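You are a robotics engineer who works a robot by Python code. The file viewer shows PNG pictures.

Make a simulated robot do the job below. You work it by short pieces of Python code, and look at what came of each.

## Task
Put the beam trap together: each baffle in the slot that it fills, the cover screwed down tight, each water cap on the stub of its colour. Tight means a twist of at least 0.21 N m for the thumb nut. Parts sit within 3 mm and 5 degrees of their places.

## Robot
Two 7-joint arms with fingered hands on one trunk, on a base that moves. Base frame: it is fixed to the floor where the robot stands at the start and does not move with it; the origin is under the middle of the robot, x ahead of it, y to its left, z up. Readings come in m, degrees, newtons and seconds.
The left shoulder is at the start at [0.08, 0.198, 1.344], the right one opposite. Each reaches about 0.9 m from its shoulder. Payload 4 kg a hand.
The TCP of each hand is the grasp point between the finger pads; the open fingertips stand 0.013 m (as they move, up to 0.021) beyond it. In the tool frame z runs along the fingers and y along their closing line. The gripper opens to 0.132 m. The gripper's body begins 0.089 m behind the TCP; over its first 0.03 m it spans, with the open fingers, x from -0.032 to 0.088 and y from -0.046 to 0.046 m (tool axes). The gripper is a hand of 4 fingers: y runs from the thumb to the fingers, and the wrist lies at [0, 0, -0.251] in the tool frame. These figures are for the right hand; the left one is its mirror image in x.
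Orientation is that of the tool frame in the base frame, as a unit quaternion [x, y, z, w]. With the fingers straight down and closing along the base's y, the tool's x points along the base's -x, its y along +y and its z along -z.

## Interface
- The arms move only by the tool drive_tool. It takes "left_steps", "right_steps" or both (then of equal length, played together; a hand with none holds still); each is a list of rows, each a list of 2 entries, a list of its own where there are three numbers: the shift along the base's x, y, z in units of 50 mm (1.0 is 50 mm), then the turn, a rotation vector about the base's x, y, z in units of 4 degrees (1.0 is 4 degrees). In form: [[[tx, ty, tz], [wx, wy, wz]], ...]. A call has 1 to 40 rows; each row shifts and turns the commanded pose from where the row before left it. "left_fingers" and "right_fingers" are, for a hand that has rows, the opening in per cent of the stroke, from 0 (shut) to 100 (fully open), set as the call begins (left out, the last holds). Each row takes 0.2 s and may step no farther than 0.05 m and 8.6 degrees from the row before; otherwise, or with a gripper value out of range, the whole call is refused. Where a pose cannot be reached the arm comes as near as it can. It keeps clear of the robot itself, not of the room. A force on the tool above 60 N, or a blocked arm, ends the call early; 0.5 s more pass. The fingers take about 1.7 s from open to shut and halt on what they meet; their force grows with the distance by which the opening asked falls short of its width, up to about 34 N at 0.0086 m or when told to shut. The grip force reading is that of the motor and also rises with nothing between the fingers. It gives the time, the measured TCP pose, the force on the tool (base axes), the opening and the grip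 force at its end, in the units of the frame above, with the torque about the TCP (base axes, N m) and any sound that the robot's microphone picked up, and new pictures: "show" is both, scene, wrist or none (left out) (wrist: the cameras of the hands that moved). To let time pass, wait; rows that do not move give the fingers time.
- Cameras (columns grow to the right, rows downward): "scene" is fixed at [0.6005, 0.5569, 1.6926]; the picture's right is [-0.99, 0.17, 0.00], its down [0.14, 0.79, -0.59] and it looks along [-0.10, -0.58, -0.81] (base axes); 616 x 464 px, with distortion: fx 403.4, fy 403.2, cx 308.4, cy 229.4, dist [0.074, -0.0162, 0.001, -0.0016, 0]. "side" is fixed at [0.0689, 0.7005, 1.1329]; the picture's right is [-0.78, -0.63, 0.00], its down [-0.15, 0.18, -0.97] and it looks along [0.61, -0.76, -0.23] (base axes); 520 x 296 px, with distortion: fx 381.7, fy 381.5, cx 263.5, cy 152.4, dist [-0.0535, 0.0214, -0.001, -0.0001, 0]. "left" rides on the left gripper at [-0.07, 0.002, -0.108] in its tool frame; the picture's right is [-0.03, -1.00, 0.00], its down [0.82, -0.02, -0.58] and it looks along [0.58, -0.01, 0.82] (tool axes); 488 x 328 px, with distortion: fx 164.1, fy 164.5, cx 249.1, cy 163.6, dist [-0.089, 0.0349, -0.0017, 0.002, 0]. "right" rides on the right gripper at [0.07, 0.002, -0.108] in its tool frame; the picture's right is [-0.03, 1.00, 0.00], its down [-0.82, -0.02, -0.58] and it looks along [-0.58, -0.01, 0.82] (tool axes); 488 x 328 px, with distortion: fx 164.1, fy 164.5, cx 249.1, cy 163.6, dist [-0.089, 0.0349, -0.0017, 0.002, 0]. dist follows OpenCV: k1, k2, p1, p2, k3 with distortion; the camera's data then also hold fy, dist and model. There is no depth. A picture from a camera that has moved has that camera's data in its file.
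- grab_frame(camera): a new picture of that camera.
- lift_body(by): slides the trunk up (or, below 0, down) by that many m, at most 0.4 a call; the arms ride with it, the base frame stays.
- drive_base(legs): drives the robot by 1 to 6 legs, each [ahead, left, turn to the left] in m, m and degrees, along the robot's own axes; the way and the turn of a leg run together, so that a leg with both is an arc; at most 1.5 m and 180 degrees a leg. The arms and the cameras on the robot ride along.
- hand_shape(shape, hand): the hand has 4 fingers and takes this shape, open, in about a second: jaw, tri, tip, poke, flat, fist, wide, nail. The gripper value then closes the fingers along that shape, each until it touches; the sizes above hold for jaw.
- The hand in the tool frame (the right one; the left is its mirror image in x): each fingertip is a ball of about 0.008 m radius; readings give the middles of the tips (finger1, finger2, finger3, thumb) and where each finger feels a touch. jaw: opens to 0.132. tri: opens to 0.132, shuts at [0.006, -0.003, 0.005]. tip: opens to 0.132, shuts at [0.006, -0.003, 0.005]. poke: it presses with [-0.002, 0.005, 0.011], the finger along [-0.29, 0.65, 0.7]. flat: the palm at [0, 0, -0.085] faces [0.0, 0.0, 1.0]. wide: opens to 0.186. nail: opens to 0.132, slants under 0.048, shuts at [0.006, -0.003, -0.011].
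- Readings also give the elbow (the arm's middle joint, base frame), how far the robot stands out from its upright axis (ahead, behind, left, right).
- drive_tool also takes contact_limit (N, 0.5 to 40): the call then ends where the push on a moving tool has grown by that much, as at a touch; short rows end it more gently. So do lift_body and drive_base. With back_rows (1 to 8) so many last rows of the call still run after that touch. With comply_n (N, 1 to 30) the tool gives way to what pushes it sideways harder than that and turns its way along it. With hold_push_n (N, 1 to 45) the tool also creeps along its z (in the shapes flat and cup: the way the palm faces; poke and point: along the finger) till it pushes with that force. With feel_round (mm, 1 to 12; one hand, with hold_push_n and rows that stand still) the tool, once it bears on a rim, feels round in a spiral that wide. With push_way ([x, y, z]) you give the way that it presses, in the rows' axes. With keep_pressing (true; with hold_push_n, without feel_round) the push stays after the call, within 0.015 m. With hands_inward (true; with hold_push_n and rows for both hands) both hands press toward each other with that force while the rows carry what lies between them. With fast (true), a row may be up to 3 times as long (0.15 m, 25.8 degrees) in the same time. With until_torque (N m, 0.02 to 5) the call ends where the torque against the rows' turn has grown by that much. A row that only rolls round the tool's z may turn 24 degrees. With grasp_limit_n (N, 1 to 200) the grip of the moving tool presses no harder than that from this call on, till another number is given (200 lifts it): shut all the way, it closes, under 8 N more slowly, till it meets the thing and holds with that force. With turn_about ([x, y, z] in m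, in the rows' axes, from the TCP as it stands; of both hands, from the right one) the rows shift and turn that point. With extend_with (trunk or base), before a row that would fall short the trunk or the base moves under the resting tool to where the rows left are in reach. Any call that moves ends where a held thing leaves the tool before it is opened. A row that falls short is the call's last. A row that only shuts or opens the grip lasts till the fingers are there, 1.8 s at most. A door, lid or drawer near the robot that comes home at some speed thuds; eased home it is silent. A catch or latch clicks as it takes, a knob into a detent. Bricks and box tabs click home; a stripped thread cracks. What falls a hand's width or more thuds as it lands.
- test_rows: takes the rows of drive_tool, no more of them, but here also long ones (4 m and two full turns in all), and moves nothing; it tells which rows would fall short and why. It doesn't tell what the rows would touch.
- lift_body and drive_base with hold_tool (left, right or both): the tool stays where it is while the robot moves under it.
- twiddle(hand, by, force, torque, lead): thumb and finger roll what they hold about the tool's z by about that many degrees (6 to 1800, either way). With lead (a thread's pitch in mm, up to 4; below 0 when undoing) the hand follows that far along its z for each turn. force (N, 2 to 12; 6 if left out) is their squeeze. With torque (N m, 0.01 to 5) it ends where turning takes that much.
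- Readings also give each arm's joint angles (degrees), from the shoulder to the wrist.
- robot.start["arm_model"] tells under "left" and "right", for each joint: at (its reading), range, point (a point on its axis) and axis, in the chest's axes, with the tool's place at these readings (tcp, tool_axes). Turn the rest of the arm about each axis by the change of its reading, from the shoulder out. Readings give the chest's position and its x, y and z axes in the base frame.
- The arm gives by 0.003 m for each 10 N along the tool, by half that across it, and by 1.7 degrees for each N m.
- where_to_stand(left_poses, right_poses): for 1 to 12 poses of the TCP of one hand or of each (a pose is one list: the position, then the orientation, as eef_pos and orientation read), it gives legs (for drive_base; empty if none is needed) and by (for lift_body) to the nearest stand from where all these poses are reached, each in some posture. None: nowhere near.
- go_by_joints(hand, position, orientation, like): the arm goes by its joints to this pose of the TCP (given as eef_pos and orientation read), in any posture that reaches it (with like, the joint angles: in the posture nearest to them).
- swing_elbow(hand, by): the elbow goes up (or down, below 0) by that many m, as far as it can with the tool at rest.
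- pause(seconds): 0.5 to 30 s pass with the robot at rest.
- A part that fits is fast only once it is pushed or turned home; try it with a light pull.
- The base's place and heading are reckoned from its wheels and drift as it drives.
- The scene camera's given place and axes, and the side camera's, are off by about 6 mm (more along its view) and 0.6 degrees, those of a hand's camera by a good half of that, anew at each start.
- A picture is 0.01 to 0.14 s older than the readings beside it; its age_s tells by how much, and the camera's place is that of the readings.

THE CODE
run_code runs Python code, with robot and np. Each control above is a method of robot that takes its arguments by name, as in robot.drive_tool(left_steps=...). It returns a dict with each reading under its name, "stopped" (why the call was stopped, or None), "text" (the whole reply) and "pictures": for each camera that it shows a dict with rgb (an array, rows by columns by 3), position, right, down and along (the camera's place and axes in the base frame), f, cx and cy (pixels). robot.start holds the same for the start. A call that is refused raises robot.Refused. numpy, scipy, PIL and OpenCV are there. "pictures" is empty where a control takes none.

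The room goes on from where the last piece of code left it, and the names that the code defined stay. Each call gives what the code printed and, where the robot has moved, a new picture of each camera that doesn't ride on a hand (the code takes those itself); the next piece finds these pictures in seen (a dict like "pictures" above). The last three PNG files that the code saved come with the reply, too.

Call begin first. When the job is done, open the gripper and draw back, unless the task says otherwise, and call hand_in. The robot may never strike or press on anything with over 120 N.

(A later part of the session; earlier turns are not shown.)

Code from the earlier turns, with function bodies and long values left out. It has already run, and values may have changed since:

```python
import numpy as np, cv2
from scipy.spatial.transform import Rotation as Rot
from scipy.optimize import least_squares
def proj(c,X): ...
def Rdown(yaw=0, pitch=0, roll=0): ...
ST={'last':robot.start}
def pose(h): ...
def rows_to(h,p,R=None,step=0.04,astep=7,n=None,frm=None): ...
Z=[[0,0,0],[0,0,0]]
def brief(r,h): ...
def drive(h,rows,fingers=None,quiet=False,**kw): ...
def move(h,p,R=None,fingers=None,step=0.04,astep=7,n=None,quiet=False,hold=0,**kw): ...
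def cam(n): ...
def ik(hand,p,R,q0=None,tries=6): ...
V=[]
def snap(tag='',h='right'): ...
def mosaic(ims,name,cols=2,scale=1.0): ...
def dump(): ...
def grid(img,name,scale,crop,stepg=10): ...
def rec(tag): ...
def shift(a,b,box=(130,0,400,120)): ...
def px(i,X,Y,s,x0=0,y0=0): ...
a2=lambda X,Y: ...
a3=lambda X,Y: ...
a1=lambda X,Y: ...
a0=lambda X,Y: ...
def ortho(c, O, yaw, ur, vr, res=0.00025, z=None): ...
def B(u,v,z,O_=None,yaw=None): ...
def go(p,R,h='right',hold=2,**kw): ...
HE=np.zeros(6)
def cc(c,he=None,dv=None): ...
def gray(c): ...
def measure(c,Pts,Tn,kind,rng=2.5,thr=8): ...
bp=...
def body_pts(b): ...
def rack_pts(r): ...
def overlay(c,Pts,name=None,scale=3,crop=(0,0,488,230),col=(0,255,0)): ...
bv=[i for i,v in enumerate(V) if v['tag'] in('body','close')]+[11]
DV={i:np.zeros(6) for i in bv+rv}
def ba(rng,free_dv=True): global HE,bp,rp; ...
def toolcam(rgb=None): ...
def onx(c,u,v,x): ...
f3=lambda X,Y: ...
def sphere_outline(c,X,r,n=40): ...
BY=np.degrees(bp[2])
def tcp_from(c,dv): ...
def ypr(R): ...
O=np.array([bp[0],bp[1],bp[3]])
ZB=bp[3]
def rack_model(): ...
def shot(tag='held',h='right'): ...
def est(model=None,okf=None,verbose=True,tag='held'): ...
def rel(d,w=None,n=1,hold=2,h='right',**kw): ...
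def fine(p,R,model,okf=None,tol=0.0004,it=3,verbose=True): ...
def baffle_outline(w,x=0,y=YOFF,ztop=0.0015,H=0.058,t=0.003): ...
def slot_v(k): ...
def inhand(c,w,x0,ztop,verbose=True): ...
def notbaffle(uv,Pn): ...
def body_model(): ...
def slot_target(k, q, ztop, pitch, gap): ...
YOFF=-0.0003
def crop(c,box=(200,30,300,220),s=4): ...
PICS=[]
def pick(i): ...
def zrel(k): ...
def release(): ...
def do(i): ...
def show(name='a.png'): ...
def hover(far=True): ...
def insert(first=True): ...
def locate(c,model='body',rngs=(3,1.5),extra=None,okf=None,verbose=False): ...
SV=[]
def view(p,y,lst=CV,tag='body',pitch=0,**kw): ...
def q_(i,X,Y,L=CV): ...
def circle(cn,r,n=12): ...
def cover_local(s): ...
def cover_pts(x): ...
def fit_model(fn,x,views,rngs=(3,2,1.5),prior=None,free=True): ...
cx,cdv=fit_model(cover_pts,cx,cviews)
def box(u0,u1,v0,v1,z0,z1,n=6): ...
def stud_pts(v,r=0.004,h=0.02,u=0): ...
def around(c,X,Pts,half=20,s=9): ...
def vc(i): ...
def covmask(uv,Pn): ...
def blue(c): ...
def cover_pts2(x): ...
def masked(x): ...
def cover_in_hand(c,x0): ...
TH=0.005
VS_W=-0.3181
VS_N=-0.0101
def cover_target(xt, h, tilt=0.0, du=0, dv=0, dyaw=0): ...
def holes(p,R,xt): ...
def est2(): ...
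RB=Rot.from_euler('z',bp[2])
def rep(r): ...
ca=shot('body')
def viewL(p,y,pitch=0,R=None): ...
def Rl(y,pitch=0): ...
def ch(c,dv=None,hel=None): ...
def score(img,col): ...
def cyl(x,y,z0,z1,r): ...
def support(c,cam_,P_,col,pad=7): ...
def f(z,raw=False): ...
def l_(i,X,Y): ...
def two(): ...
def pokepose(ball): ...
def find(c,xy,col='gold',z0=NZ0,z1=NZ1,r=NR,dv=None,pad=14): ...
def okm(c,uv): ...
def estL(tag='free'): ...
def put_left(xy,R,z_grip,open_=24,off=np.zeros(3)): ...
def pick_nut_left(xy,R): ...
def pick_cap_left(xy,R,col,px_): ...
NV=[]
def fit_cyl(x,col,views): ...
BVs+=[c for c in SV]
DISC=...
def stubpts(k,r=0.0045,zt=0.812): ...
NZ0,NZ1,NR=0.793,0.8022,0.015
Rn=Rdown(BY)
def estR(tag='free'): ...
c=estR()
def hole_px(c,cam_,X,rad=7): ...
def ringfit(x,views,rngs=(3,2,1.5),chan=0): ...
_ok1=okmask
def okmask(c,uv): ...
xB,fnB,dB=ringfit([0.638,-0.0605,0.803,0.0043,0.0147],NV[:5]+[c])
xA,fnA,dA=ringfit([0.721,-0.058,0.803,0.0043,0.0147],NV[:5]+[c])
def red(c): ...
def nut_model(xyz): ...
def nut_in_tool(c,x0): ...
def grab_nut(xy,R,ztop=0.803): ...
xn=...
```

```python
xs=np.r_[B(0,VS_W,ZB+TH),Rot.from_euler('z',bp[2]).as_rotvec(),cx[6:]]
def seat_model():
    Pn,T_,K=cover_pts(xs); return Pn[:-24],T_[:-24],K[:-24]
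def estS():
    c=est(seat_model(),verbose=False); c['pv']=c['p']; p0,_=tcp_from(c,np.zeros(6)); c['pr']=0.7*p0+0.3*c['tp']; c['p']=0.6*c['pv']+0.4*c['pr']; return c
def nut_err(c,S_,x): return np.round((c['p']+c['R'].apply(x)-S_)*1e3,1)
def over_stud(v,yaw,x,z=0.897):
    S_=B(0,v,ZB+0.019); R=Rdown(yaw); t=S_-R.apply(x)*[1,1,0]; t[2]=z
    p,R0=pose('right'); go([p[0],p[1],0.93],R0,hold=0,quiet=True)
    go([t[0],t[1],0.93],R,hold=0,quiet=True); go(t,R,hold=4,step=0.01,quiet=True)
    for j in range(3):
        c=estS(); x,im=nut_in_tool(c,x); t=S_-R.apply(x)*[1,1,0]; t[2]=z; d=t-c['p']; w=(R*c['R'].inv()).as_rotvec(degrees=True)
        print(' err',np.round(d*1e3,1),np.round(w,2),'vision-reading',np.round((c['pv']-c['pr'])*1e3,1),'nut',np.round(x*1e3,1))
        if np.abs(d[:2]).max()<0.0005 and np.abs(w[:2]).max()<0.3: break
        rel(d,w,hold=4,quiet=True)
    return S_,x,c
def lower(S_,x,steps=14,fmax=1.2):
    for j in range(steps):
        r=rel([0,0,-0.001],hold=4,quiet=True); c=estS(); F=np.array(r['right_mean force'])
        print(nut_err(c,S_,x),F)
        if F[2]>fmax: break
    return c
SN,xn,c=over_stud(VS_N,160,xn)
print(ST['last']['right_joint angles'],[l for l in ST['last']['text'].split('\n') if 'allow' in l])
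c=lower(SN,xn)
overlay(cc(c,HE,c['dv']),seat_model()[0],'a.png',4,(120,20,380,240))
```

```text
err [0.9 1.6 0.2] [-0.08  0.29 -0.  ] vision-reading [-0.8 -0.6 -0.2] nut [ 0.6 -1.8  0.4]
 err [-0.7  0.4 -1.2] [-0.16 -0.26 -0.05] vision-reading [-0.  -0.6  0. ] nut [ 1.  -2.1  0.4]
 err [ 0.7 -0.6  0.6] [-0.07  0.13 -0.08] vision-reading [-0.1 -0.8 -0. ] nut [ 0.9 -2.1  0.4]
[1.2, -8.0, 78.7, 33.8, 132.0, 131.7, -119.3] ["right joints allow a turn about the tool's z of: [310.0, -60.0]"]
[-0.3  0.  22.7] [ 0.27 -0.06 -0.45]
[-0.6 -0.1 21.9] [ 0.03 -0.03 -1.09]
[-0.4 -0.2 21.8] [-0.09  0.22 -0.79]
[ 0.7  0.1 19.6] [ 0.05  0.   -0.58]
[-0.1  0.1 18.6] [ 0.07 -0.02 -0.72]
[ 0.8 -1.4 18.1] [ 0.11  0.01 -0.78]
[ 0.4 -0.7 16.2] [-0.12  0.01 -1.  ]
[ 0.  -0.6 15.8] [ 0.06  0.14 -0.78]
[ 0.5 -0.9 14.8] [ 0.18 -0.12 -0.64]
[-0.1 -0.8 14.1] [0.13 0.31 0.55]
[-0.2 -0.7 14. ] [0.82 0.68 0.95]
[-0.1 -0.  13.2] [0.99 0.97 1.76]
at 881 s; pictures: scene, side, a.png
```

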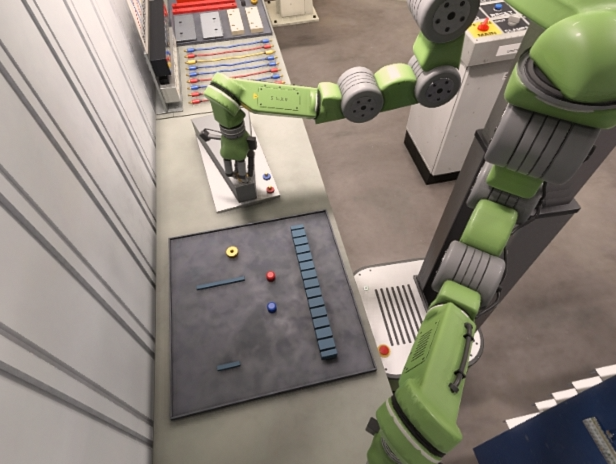

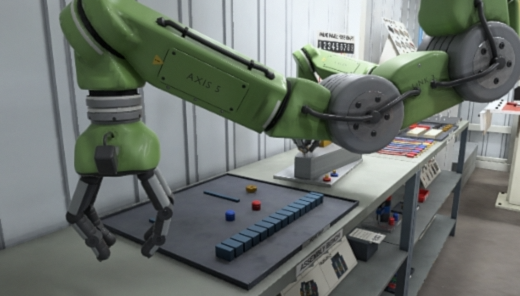

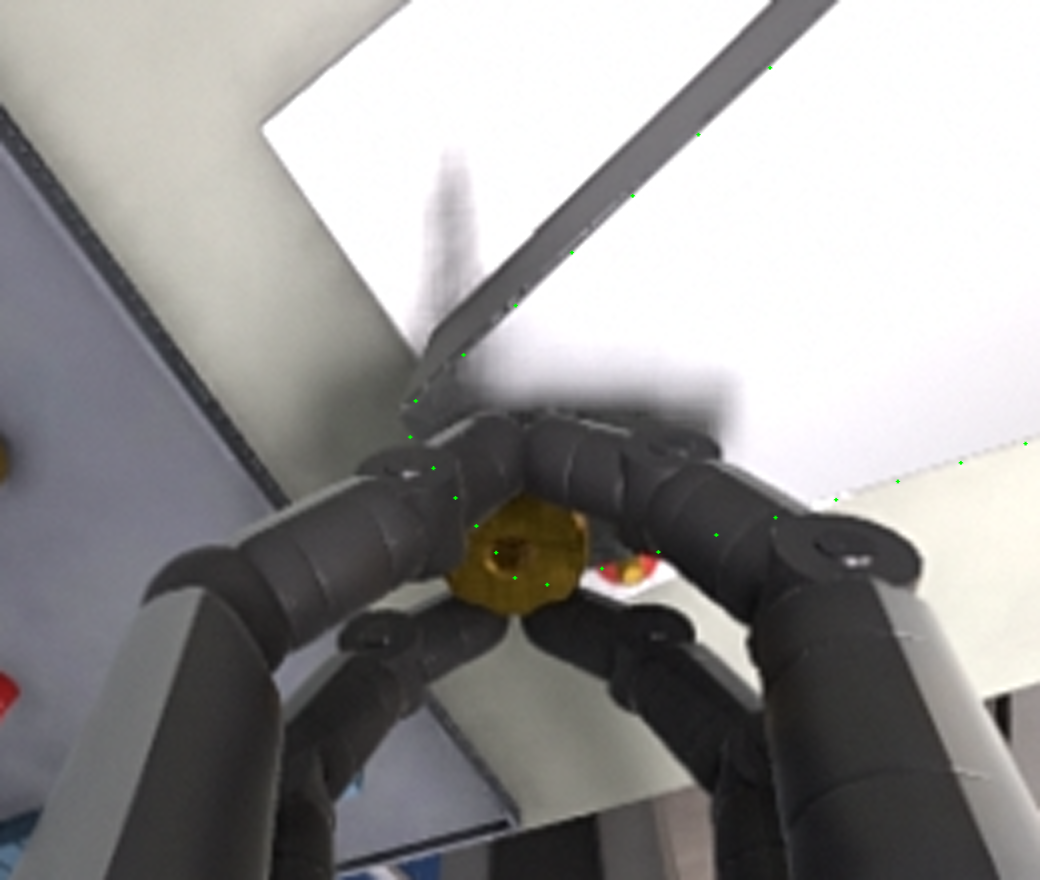

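```python
r=ST['last']; print(r['right_fingertips'],r.get('right_touch'),r['right_gripper_force'])
x,im=nut_in_tool(c,xn); print(x)
mosaic([overlay(toolcam(c['rgb']),np.zeros((1,3))+5,None,12,(220,125,280,185)),cv2.resize(im,None,fx=1.2,fy=1.2)],'a.png')
s=cam('scene'); d=cam('side')
mosaic([cv2.resize(s['rgb'][150:205,210:275],None,fx=12,fy=12,interpolation=cv2.INTER_CUBIC),cv2.resize(d['rgb'][125:180,275:340],None,fx=12,fy=12,interpolation=cv2.INTER_CUBIC)],'b.png')
```

```text
[[0.0178, 0.007, 0.0036], [-0.0187, 0.0065, 0.0038], [-0.018, -0.0109, 0.0034], [0.0189, -0.0051, 0.0038]] [[0.0157, 0.0022, 0.0049], [-0.0136, 0.0042, 0.0038], [-0.014, -0.0083, 0.0035], None] 10.0
[ 0.0008 -0.002   0.0004]
at 881 s; pictures: a.png, b.png
```

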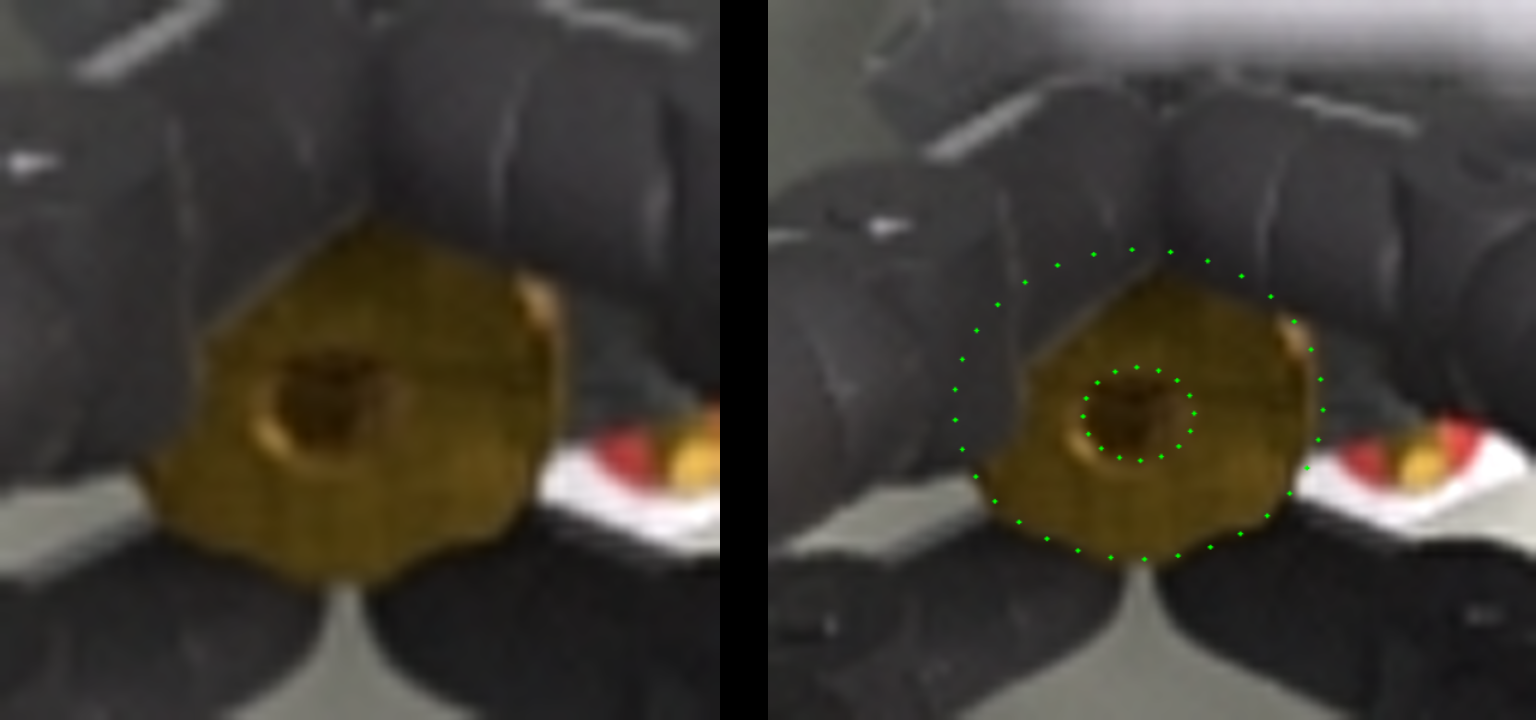

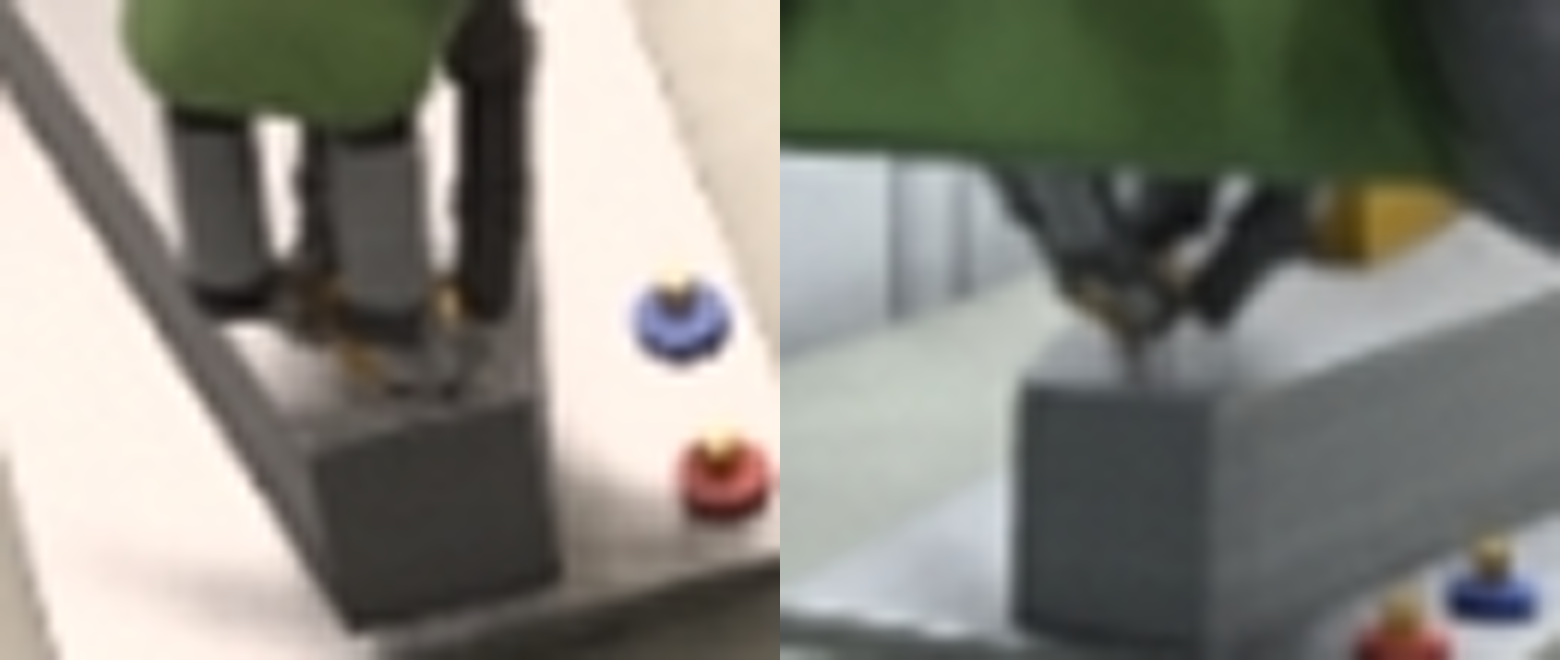

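```python
r=rel([0,0,0.03],n=5,hold=3); c=estR(); im1=overlay(toolcam(c['rgb']),np.zeros((1,3))+5,None,8,(210,115,290,190))
go([0.66,-0.15,0.93],Rdown(90),hold=0,quiet=True); go([0.64,-0.06,0.87],Rdown(BY),hold=0,quiet=True)
r=go([0.64,-0.06,0.809],Rdown(BY),hold=3,step=0.012,contact_limit=4)
for j in range(12):
    r=rel([0,0,-0.001],hold=3,quiet=True)
    if r['right_mean force'][2]>0.6: break
brief(r,'right'); c=estR(); im2=overlay(toolcam(c['rgb']),np.zeros((1,3))+5,None,8,(210,115,290,190))
r=drive('right',[Z]*4,fingers=22); c=estR(); x,im3=nut_in_tool(c,[0,0,c['p'][2]-0.803]); print(x)
mosaic([im1,im2,im3],'a.png',3,.8)
```

```text
t=882.9 right p=[ 0.6679 -0.2453  0.9152] ypr=[160.1  -0.2   0.5] F=[-0.5, 0.1, -1.1] M=[-0.02, -0.03, 0.02] gap=0.002 gf=10.0 stop=None
t=891.8 right p=[ 0.6396 -0.0603  0.8087] ypr=[ 9.8  0.2 -0.1] F=[0.7, -0.1, -0.2] M=[0.02, -0.01, 0.0] gap=0.002 gf=9.7 stop=None
t=899.9 right p=[ 0.6396 -0.0603  0.8022] ypr=[ 9.8  0.3 -0.1] F=[0.2, 0.8, 1.2] M=[-0.02, 0.01, -0.01] gap=0.002 gf=10.4 stop=None
t=902.0 right p=[ 0.6412 -0.0606  0.8008] ypr=[ 9.8  0.2 -0.1] F=[-0.3, -0.1, 0.4] M=[0.01, 0.01, 0.01] gap=0.0181 gf=1.4 stop=None
[ 0.0026 -0.0022 -0.0018]
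at 902 s; pictures: scene, side, a.png
```

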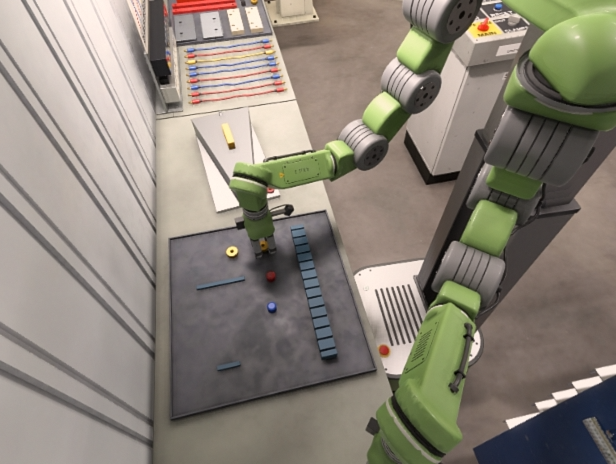

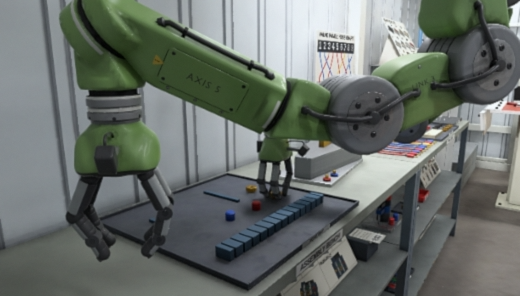

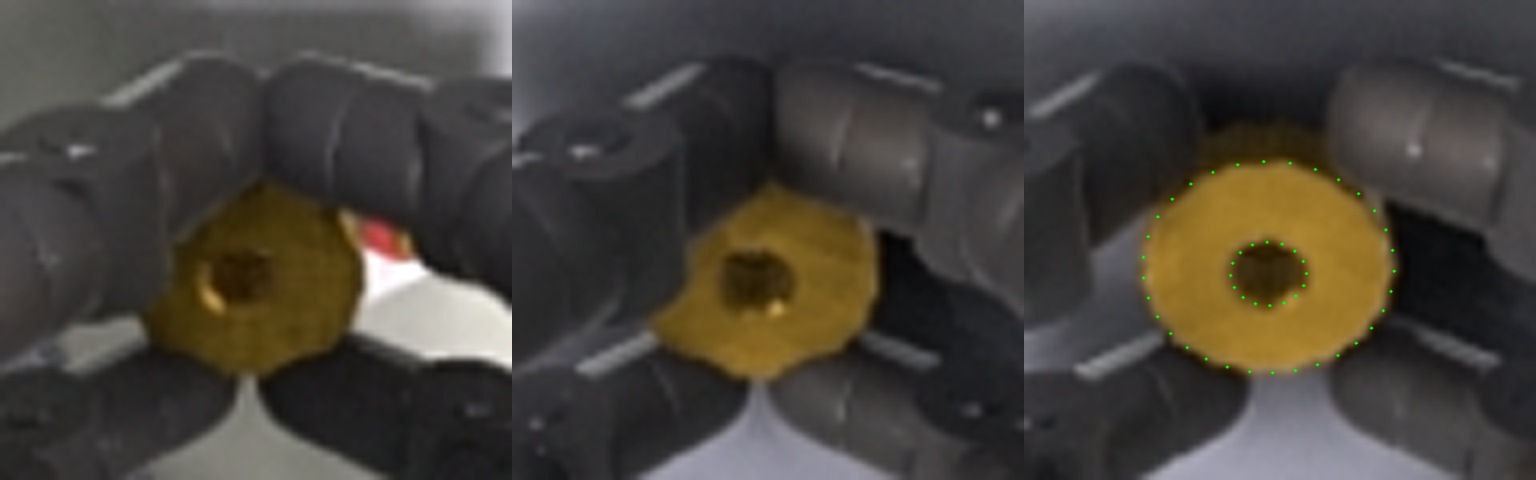

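```python
r=drive('right',[Z]*5); 
def grab_nut(xy,R,ztop=0.803,g=7.0,pre=True):
    if pre:
        c=estR(); tgt=np.r_[xy,0]-R.apply([0,YOFF,0])
        r=rel(tgt+[0,0,0.813]-c['p'],(R*c['R'].inv()).as_rotvec(degrees=True),n=2,hold=4,fingers=22,contact_limit=4,quiet=True)
    for j in range(3):
        c=estR(); x,im=nut_in_tool(c,c['R'].inv().apply(np.r_[xy,ztop]-c['p'])); print(' nut in tool',np.round(x*1e3,1),c['p'])
        d=c['R'].apply(x-[0,-0.0006,0]); xy=(c['p']+c['R'].apply(x))[:2]; d[2]=ztop-0.0003-c['p'][2]
        if np.abs(d[:2]).max()<0.0005 and abs(d[2])<0.001: break
        r=rel(d,n=3,hold=4,contact_limit=3,quiet=True)
        if r['stopped'] or r.get('right_touch'): brief(r,'right'); raise RuntimeError('touch')
    PICS.append(im)
    r=drive('right',[Z]*8,fingers=g,grasp_limit_n=200); print(r['right_fingertips'],r.get('right_touch'))
    c=estR(); x,im=nut_in_tool(c,x); print(' gripped',np.round(x*1e3,1),c['p'],ypr(c['R'])); PICS.append(im)
    r=rel([0,0,0.006],n=3,hold=10); print(r['right_mean force'],r['right_fingertips'],r.get('right_touch'))
    c=estR(); x,im=nut_in_tool(c,x); print(' lifted',np.round(x*1e3,1)); PICS.append(im); return x
try: xn=grab_nut((c['p']+c['R'].apply(x))[:2],Rdown(BY),pre=False)
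finally: mosaic(PICS,'a.png',3,.8); PICS.clear()
```

```text
t=903.2 right p=[ 0.6412 -0.0606  0.8006] ypr=[ 9.8  0.2 -0.1] F=[0.1, 0.7, 0.9] M=[-0.03, 0.01, 0.03] gap=0.0281 gf=0.0 stop=None
 nut in tool [ 2.6 -2.4 -1.9] [ 0.6399 -0.06    0.8009]
 nut in tool [ 0.2 -1.5 -1.2] [ 0.6373 -0.0615  0.8017]
 nut in tool [ 0.1 -0.4  0.7] [ 0.6379 -0.0625  0.8036]
t=908.8 right p=[ 0.6381 -0.0642  0.8024] ypr=[ 9.8  0.2 -0.1] F=[0.6, 0.3, 0.7] M=[0.02, -0.01, 0.01] gap=0.0094 gf=0.1 stop=None
[[0.0179, 0.0133, 0.0051], [-0.0185, 0.0128, 0.0051], [-0.0183, -0.0126, 0.0053], [0.0176, -0.0131, 0.0052]] [[0.0119, 0.0088, 0.0047], [-0.0122, 0.009, 0.0049], None, None]
 gripped [0.6 0.1 0.8] [ 0.6381 -0.0632  0.8021] [ 9.67  0.26 -0.15]
t=911.5 right p=[ 0.6378 -0.0618  0.8095] ypr=[ 9.8  0.2 -0.1] F=[-0.2, 0.5, 0.2] M=[-0.01, 0.04, 0.0] gap=0.0093 gf=0.1 stop=None
[-0.15, -0.05, 0.23] [[0.0179, 0.0133, 0.0051], [-0.0176, 0.0131, 0.0062], [-0.0183, -0.0126, 0.0053], [0.0176, -0.0131, 0.0052]] None
 lifted [ 3.3 -0.5  0.8]
at 912 s; pictures: scene, side, a.png
```

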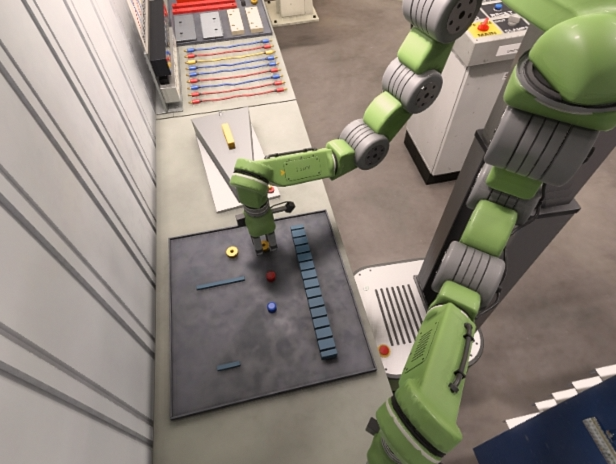

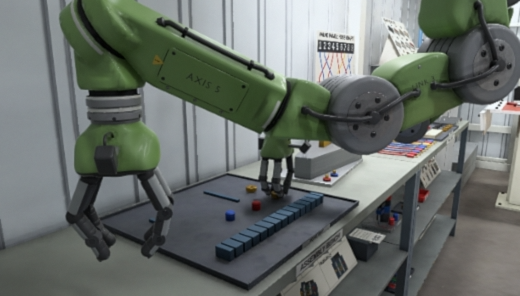

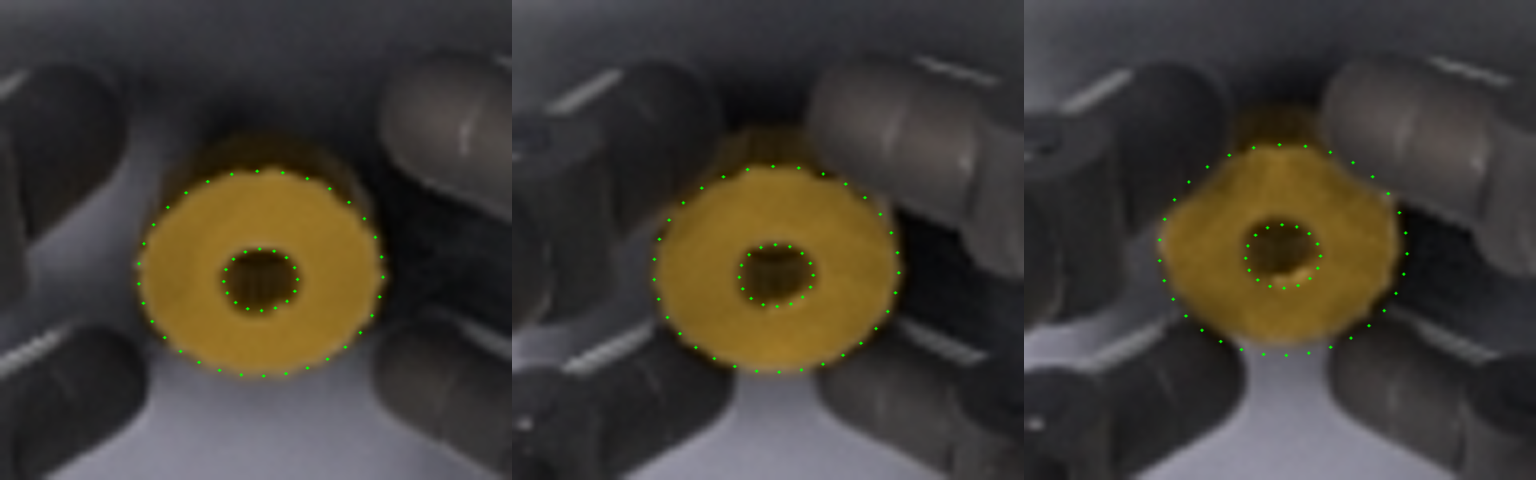

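```python
r=drive('right',[Z]*6,fingers=22,quiet=True)
try: xn=grab_nut([0.6378,-0.0625],Rdown(BY),pre=False,g=3.2)
finally: mosaic(PICS,'a.png',3,.8); PICS.clear()
```

```text
nut in tool [ 1.  -1.   6.1] [ 0.6372 -0.062   0.809 ]
 nut in tool [ 0.7  0.1 -0.5] [ 0.6363 -0.0639  0.8023]
 nut in tool [ 0.3 -1.   0.4] [ 0.6366 -0.0633  0.8033]
t=919.5 right p=[ 0.6355 -0.0615  0.805 ] ypr=[ 9.8  0.3 -0.1] F=[-1.0, 1.9, 3.4] M=[0.0, 0.05, -0.02] gap=0.0024 gf=1.4 stop=None
[[0.0173, 0.0085, 0.0051], [-0.018, 0.0055, 0.004], [-0.018, -0.0098, 0.0051], [0.0201, -0.0023, 0.0026]] [None, None, [-0.0123, -0.0094, 0.0052], [0.0156, -0.0034, 0.005]]
 gripped [-0.8  0.5  0.5] [ 0.6356 -0.0624  0.8051] [ 9.63  0.25 -0.23]
t=922.3 right p=[ 0.6373 -0.0627  0.8079] ypr=[ 9.8  0.2 -0.1] F=[-0.7, -0.1, -0.1] M=[0.03, -0.02, -0.01] gap=0.004 gf=0.6 stop=None
[-0.1, 0.15, -0.77] [[0.0175, 0.0084, 0.0039], [-0.0179, 0.0086, 0.0056], [-0.0175, -0.0128, 0.0062], [0.02, -0.0066, 0.0042]] [None, None, [-0.0127, -0.0124, 0.0078], [0.0158, -0.0085, 0.008]]
 lifted [-1.4 -0.8  0.5]
at 922 s; pictures: scene, side, a.png
```

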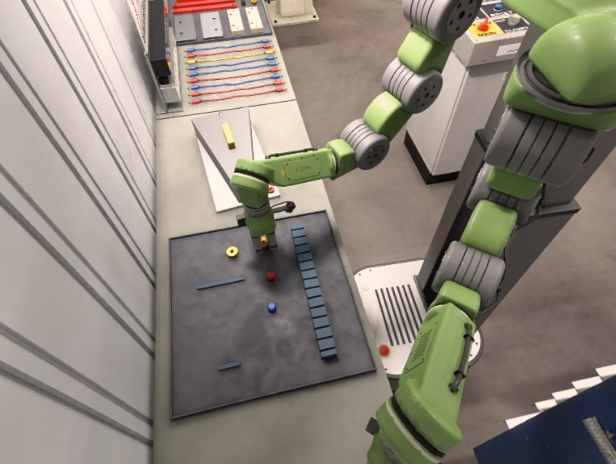

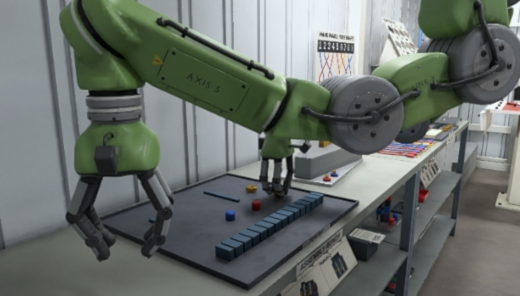

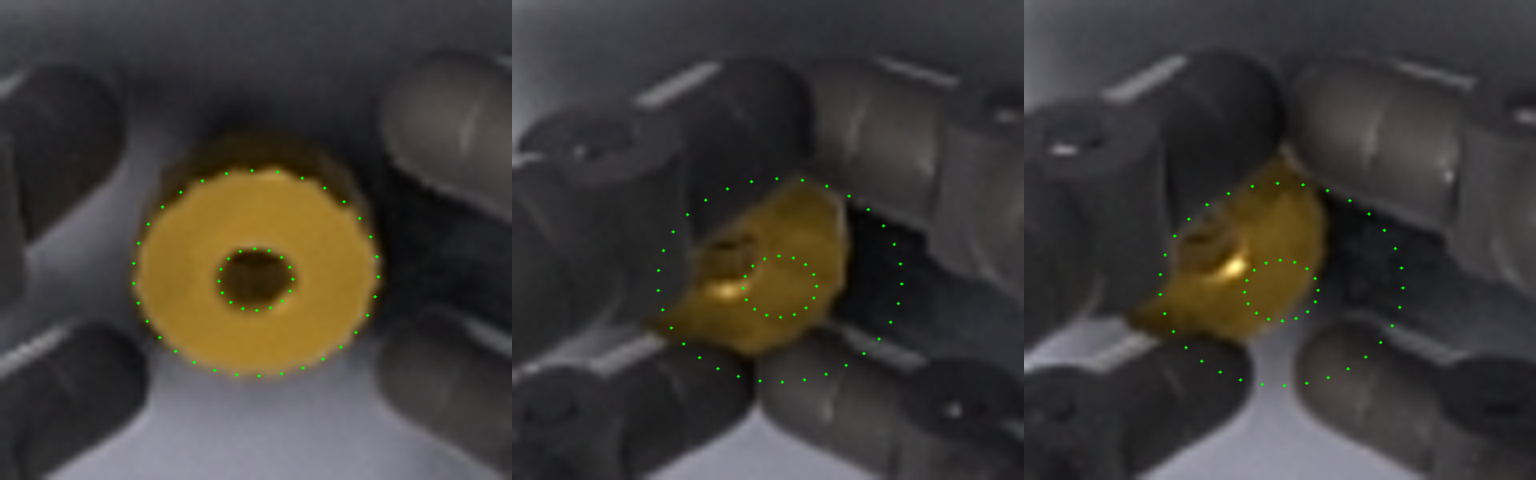

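```python
for j in range(8):
    r=rel([0,0,-0.001],hold=3,quiet=True)
    if r['right_mean force'][2]>0.3: break
brief(r,'right')
r=drive('right',[Z]*8,fingers=34); r=rel([0,0,0.03],n=4,hold=4)
c=estR(); n=find(c,[0.638,-0.068],'gold',NZ0,0.803,NR); x,im=nut_in_tool(c,c['R'].inv().apply(np.r_[n,0.803]-c['p'])); print(x,c['p']+c['R'].apply(x))
overlay(ch(c),nut_model(c['p']+c['R'].apply(x))[0],'a.png',7,(190,80,310,190))
```

```text
t=924.1 right p=[ 0.6352 -0.0618  0.8087] ypr=[ 9.8  0.3 -0.1] F=[0.8, 0.0, 2.1] M=[0.0, -0.01, 0.03] gap=0.004 gf=1.1 stop=None
t=926.8 right p=[ 0.6359 -0.062   0.8075] ypr=[ 9.8  0.3 -0.3] F=[-1.2, 1.1, 3.7] M=[-0.07, 0.0, -0.03] gap=0.0416 gf=0.8 stop=None
t=928.6 right p=[ 0.6366 -0.0623  0.8368] ypr=[ 9.8  0.2 -0.1] F=[0.3, -0.1, -0.1] M=[0.01, 0.01, -0.03] gap=0.0426 gf=0.5 stop=None
 found [ 0.6571 -0.0932] res 1.26 grow 4.46
[-0.0179 -0.0333  0.0336] [ 0.6593 -0.0923  0.803 ]
at 929 s; pictures: scene, side, a.png
```

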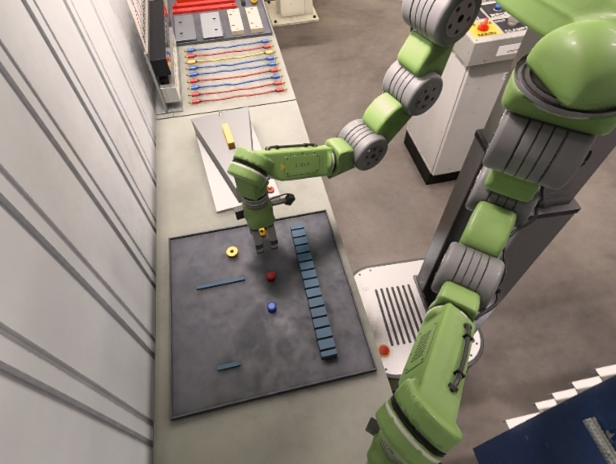

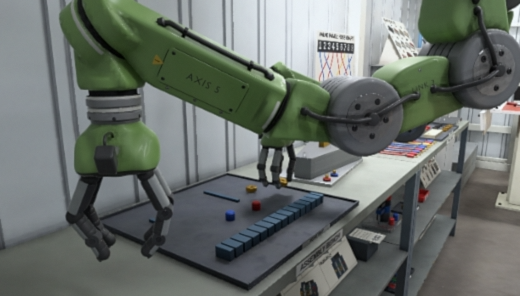

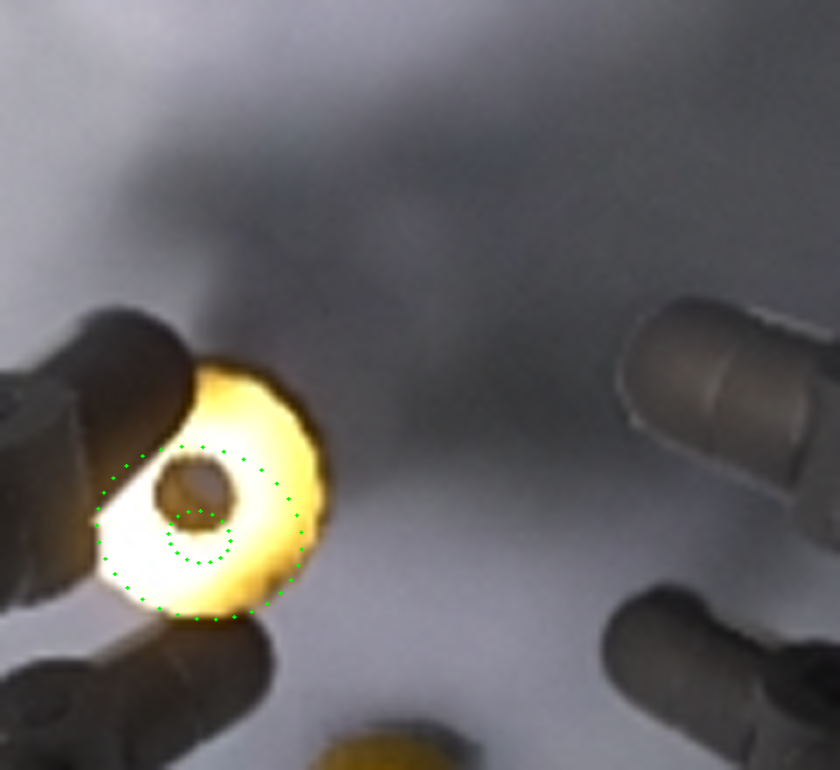

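```python
r=ST['last']; print(r['right_fingertips'],r.get('right_touch'))
r=rel([0,0.01,-0.022],n=6,hold=3,contact_limit=2.5)
ims=[]
for j in range(14):
    r=rel([0,0,-0.001],hold=3,quiet=True); print(r['right_eef_pos'][2],r['right_mean force'],r.get('right_touch'))
    if r['right_mean force'][2]>5 or r['right_eef_pos'][2]<0.8015: break
ims.append(crop(ch(estR()),(170,90,290,200),6))
ey=Rdown(BY).apply([0,1,0])
r=rel(-ey*0.015,n=8,hold=3,contact_limit=10); print(r.get('right_mean force'),r.get('right_touch'))
ims.append(crop(ch(estR()),(170,90,290,200),6)); mosaic(ims,'a.png')
```

```text
[[0.0175, 0.0298, 0.0048], [-0.018, 0.0294, 0.0047], [-0.0169, -0.0259, 0.0052], [0.0199, -0.0319, 0.006]] [None, None, [-0.0134, -0.0257, 0.0115], [0.0149, -0.0339, 0.0137]]
t=930.7 right p=[ 0.6383 -0.0531  0.8145] ypr=[ 9.6  0.2 -0.1] F=[0.3, 0.1, -0.7] M=[0.03, 0.0, -0.01] gap=0.0427 gf=0.7 stop=None
0.8117 [0.21, 0.27, -0.61] [None, None, [-0.0133, -0.0256, 0.0108], [0.0152, -0.0343, 0.0137]]
0.8113 [0.05, -0.43, -0.87] [None, None, [-0.0131, -0.026, 0.011], [0.0149, -0.0336, 0.0137]]
0.8108 [0.53, -0.69, 0.33] [None, None, [-0.0132, -0.0271, 0.011], [0.0151, -0.0338, 0.0146]]
0.8108 [0.41, 0.25, 0.51] [None, None, [-0.013, -0.0265, 0.0108], [0.0152, -0.0339, 0.0134]]
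0.8103 [-0.41, -0.43, 3.05] [None, None, [-0.0138, -0.0266, 0.0099], [0.0153, -0.0328, 0.0125]]
0.8102 [-0.71, -0.66, 3.58] [None, None, [-0.0129, -0.0275, 0.0113], [0.0151, -0.0336, 0.0133]]
0.8098 [-0.66, -0.34, 5.57] [None, None, [-0.0131, -0.0265, 0.01], [0.0166, -0.0331, 0.0128]]
t=939.4 right p=[ 0.6394 -0.0672  0.8059] ypr=[ 9.6  0.1 -0.1] F=[-0.2, 0.7, -0.6] M=[0.0, 0.01, -0.02] gap=0.0447 gf=0.0 stop=None
[-0.39, -0.24, 0.2] None
at 939 s; pictures: scene, side, a.png
```

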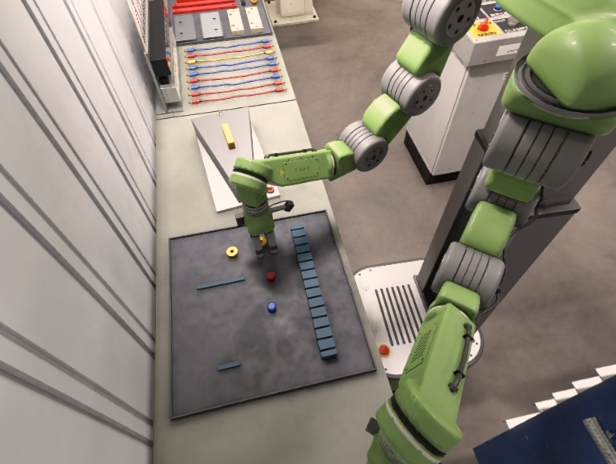

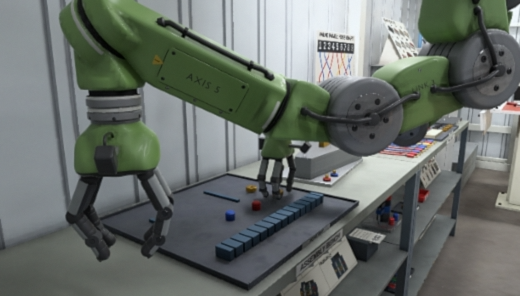

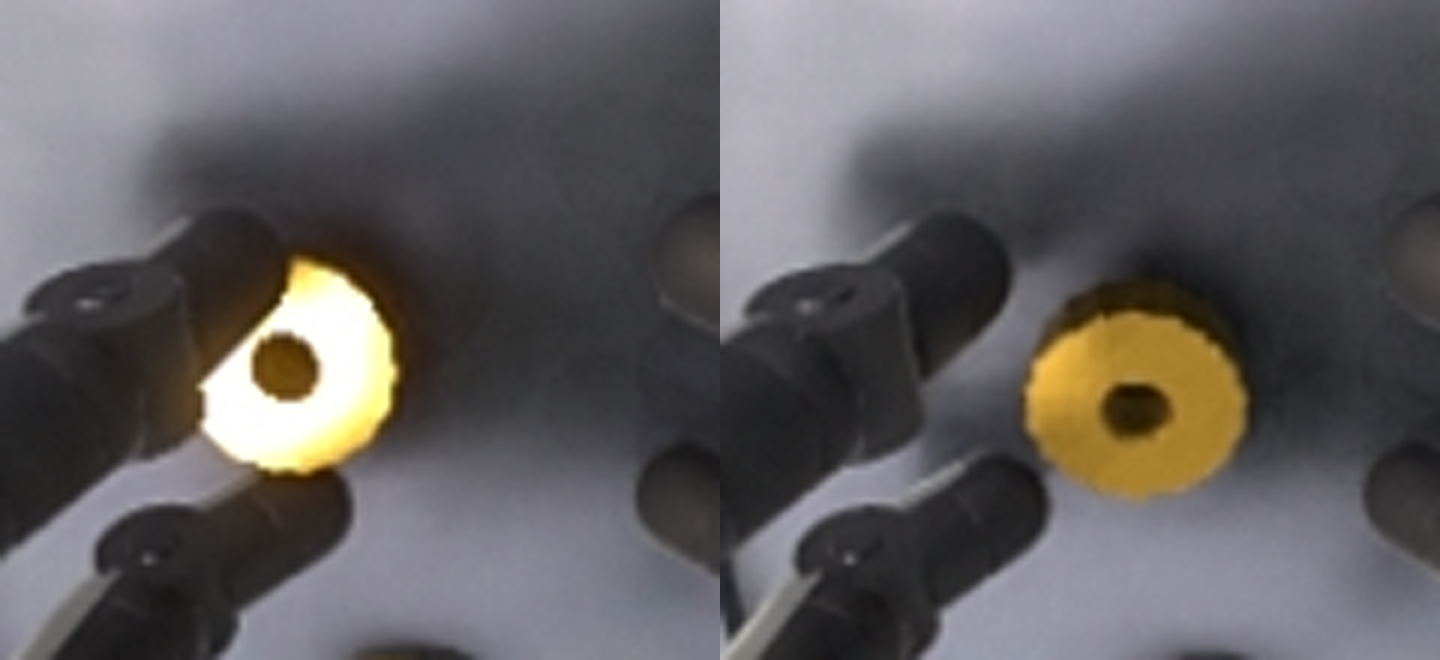

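```python
PIN=np.array([0.018,-0.0004,0])
def nut_in_tool(c,x0):
    k=red(toolcam(c['rgb'])); k['tag']='free'; x=np.array(x0,float)
    for rng in(3,2,1.5):
        ok,m,n=measure(k,*nut_model(x),rng)
        def f(z):
            e=((proj(k,nut_model(z)[0][ok])-m[ok])*n[ok]).sum(1); return np.r_[np.sign(e)*np.sqrt(np.log1p((e/.3)**2)),(z[2]-x0[2])/0.0002]
        x=least_squares(f,x,x_scale=1e-3).x
    return x,overlay(k,nut_model(x)[0],None,8,(210,95,290,175))
def pinch_nut(xy,R,ztop=0.803,force=15):
    tgt=np.r_[xy,0]-R.apply(PIN)
    go(tgt+[0,0,0.822],R,hold=4,fingers=34,quiet=True,step=0.02)
    c=estR(); xy=find(c,xy,'gold',NZ0,ztop,NR)
    for j in range(4):
        x,im=nut_in_tool(c,c['R'].inv().apply(np.r_[xy,ztop]-c['p'])); print(' nut in tool',np.round(x*1e3,1),c['p'])
        d=c['R'].apply(x-PIN); xy=(c['p']+c['R'].apply(x))[:2]; d[2]=ztop-0.0003-c['p'][2]
        if (np.abs(d[:2]).max()<0.0005 and abs(d[2])<0.001) or j==3: break
        r=rel(d*(1 if j==0 else 0.8),(R*c['R'].inv()).as_rotvec(degrees=True) if j==0 else None,n=4 if j==0 else 1,hold=4,contact_limit=3,quiet=True)
        if r['stopped'] or r.get('right_touch'): brief(r,'right'); raise RuntimeError('touch')
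        c=estR()
    PICS.append(im)
    r=drive('right',[Z]*12,fingers=0,grasp_limit_n=force); print(r['right_fingertips'],r.get('right_touch'))
    c=estR(); x,im=nut_in_tool(c,x); print(' gripped',np.round(x*1e3,1),c['p'],ypr(c['R'])); PICS.append(im)
    r=rel([0,0,0.008],n=3,hold=10); print(r['right_mean force'],r['right_fingertips'],r.get('right_touch'))
    c=estR(); x,im=nut_in_tool(c,x); print(' lifted',np.round(x*1e3,1)); PICS.append(im); return x
rel([0,0,0.016],n=2,hold=3,quiet=True); c=estR(); n=find(c,[0.639,-0.075],'gold',NZ0,0.803,NR)
try: xn=pinch_nut(n,Rdown(BY))
finally: mosaic(PICS,'a.png',3,.8); PICS.clear()
```

```text
found [ 0.6441 -0.0753] res 0.47 grow -0.3
 found [ 0.6436 -0.0757] res 0.48 grow -0.11
 nut in tool [20.1 -1.3 18. ] [ 0.6622 -0.0716  0.821 ]
 nut in tool [16.  -0.4 -1.3] [ 0.6584 -0.0732  0.8015]
 nut in tool [17.5  0.2  0.5] [ 0.6595 -0.0736  0.8033]
 nut in tool [18.3 -0.7  0.1] [ 0.6607 -0.0728  0.8029]
t=949.4 right p=[ 0.661  -0.0731  0.8029] ypr=[ 9.2 -0.4 -0.2] F=[0.1, -0.7, 0.2] M=[0.01, -0.02, 0.02] gap=0.0178 gf=15.0 stop=None
[[0.0182, 0.0176, 0.0056], [-0.0184, 0.0057, 0.0044], [-0.0183, -0.0047, 0.0048], [0.0188, -0.0214, 0.005]] [[0.0168, 0.0137, 0.0052], None, None, [0.018, -0.0165, 0.0048]]
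 gripped [17.1 -1.9  0.1] [ 0.6604 -0.0728  0.8028] [ 9.23 -0.28 -0.09]
t=952.1 right p=[ 0.6605 -0.0727  0.8121] ypr=[ 9.2 -0.4 -0.2] F=[-0.4, 0.2, -0.4] M=[0.04, 0.0, -0.01] gap=0.0177 gf=14.8 stop=None
[-0.03, -0.01, -0.54] [[0.0182, 0.0176, 0.0056], [-0.0184, 0.0057, 0.0044], [-0.0183, -0.0047, 0.0048], [0.0188, -0.0214, 0.005]] [[0.0172, 0.0136, 0.0047], None, None, [0.0183, -0.0158, 0.0057]]
 lifted [17.1 -1.9  0.1]
at 952 s; pictures: scene, side, a.png
```

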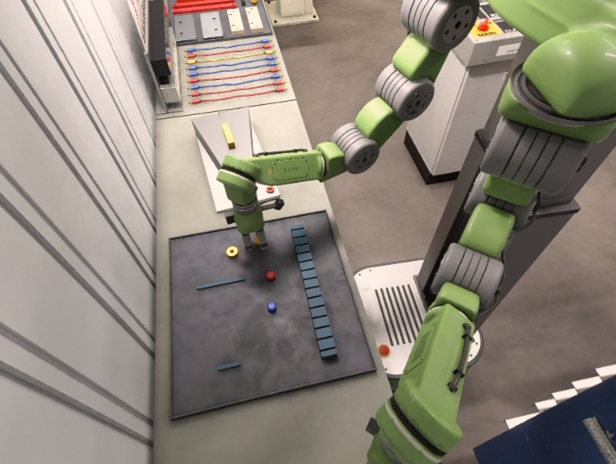

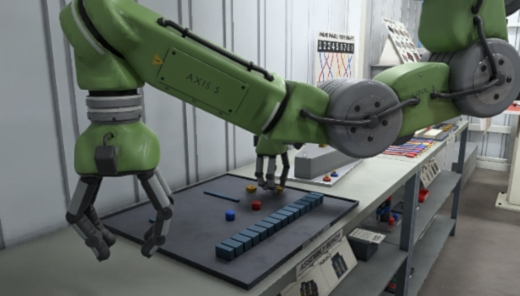

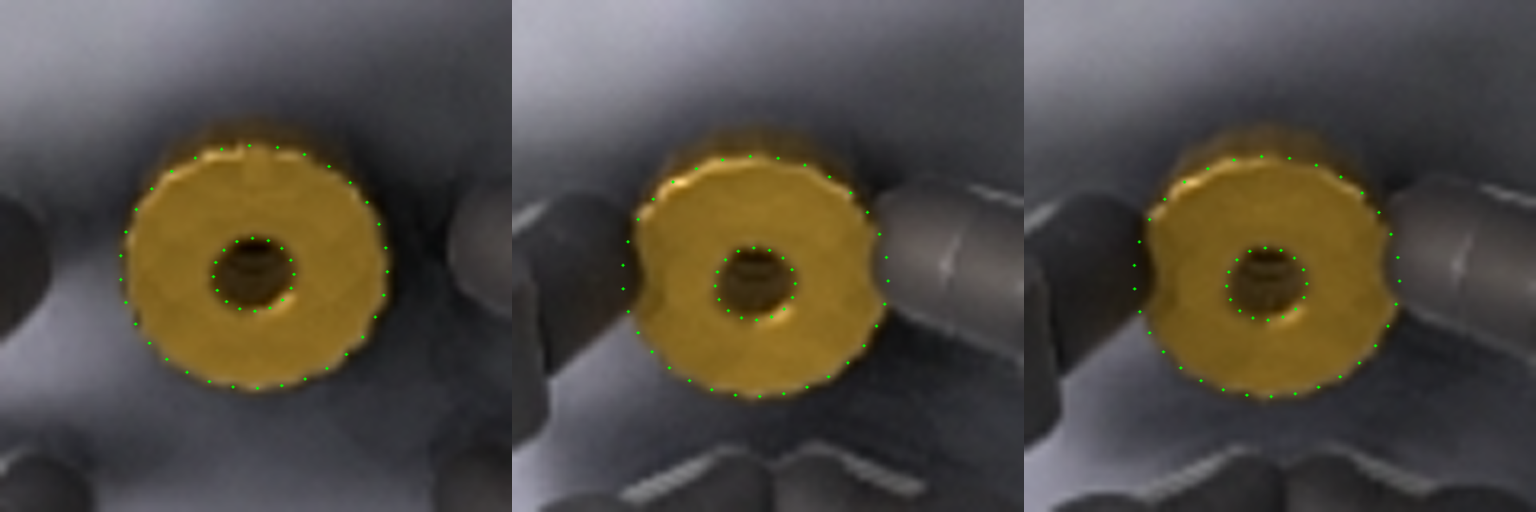

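```python
SN,xn,c=over_stud(VS_N,170,xn,z=0.894)
print(ST['last']['right_joint angles'],[l for l in ST['last']['text'].split('\n') if 'allow' in l])
x,im1=nut_in_tool(c,xn)
c=lower(SN,xn,fmax=1.0)
x,im2=nut_in_tool(c,xn); print(x)
mosaic([im1,im2],'a.png')
```

```text
err [ 2.3  1.4 -0.9] [-0.02  0.02 -0.27] vision-reading [-0.5  0.4  0.2] nut [17.1 -1.2  0.2]
 err [0.5 0.3 0.4] [ 0.03 -0.03  0.19] vision-reading [0.1 0.5 0.1] nut [17.1 -1.2  0.3]
[0.8, -12.1, 80.6, 38.1, 129.2, 135.4, -131.1] ["right joints allow a turn about the tool's z of: [320.0, -40.0]"]
[-0.2 -0.6 19. ] [ 0.05  0.02 -0.7 ]
[-0.2 -1.3 17.7] [-0.14 -0.25 -0.52]
[ 0.2 -0.8 17. ] [-0.02 -0.14 -0.73]
[ 0.4 -1.3 16.3] [-0.17 -0.02 -0.78]
[ 0.9 -2.2 14.3] [-0.16  0.71 -0.72]
[-0.  0. 16.] [0.4  1.16 1.26]
[ 0.0168 -0.0011  0.0004]
at 968 s; pictures: scene, side, a.png
```

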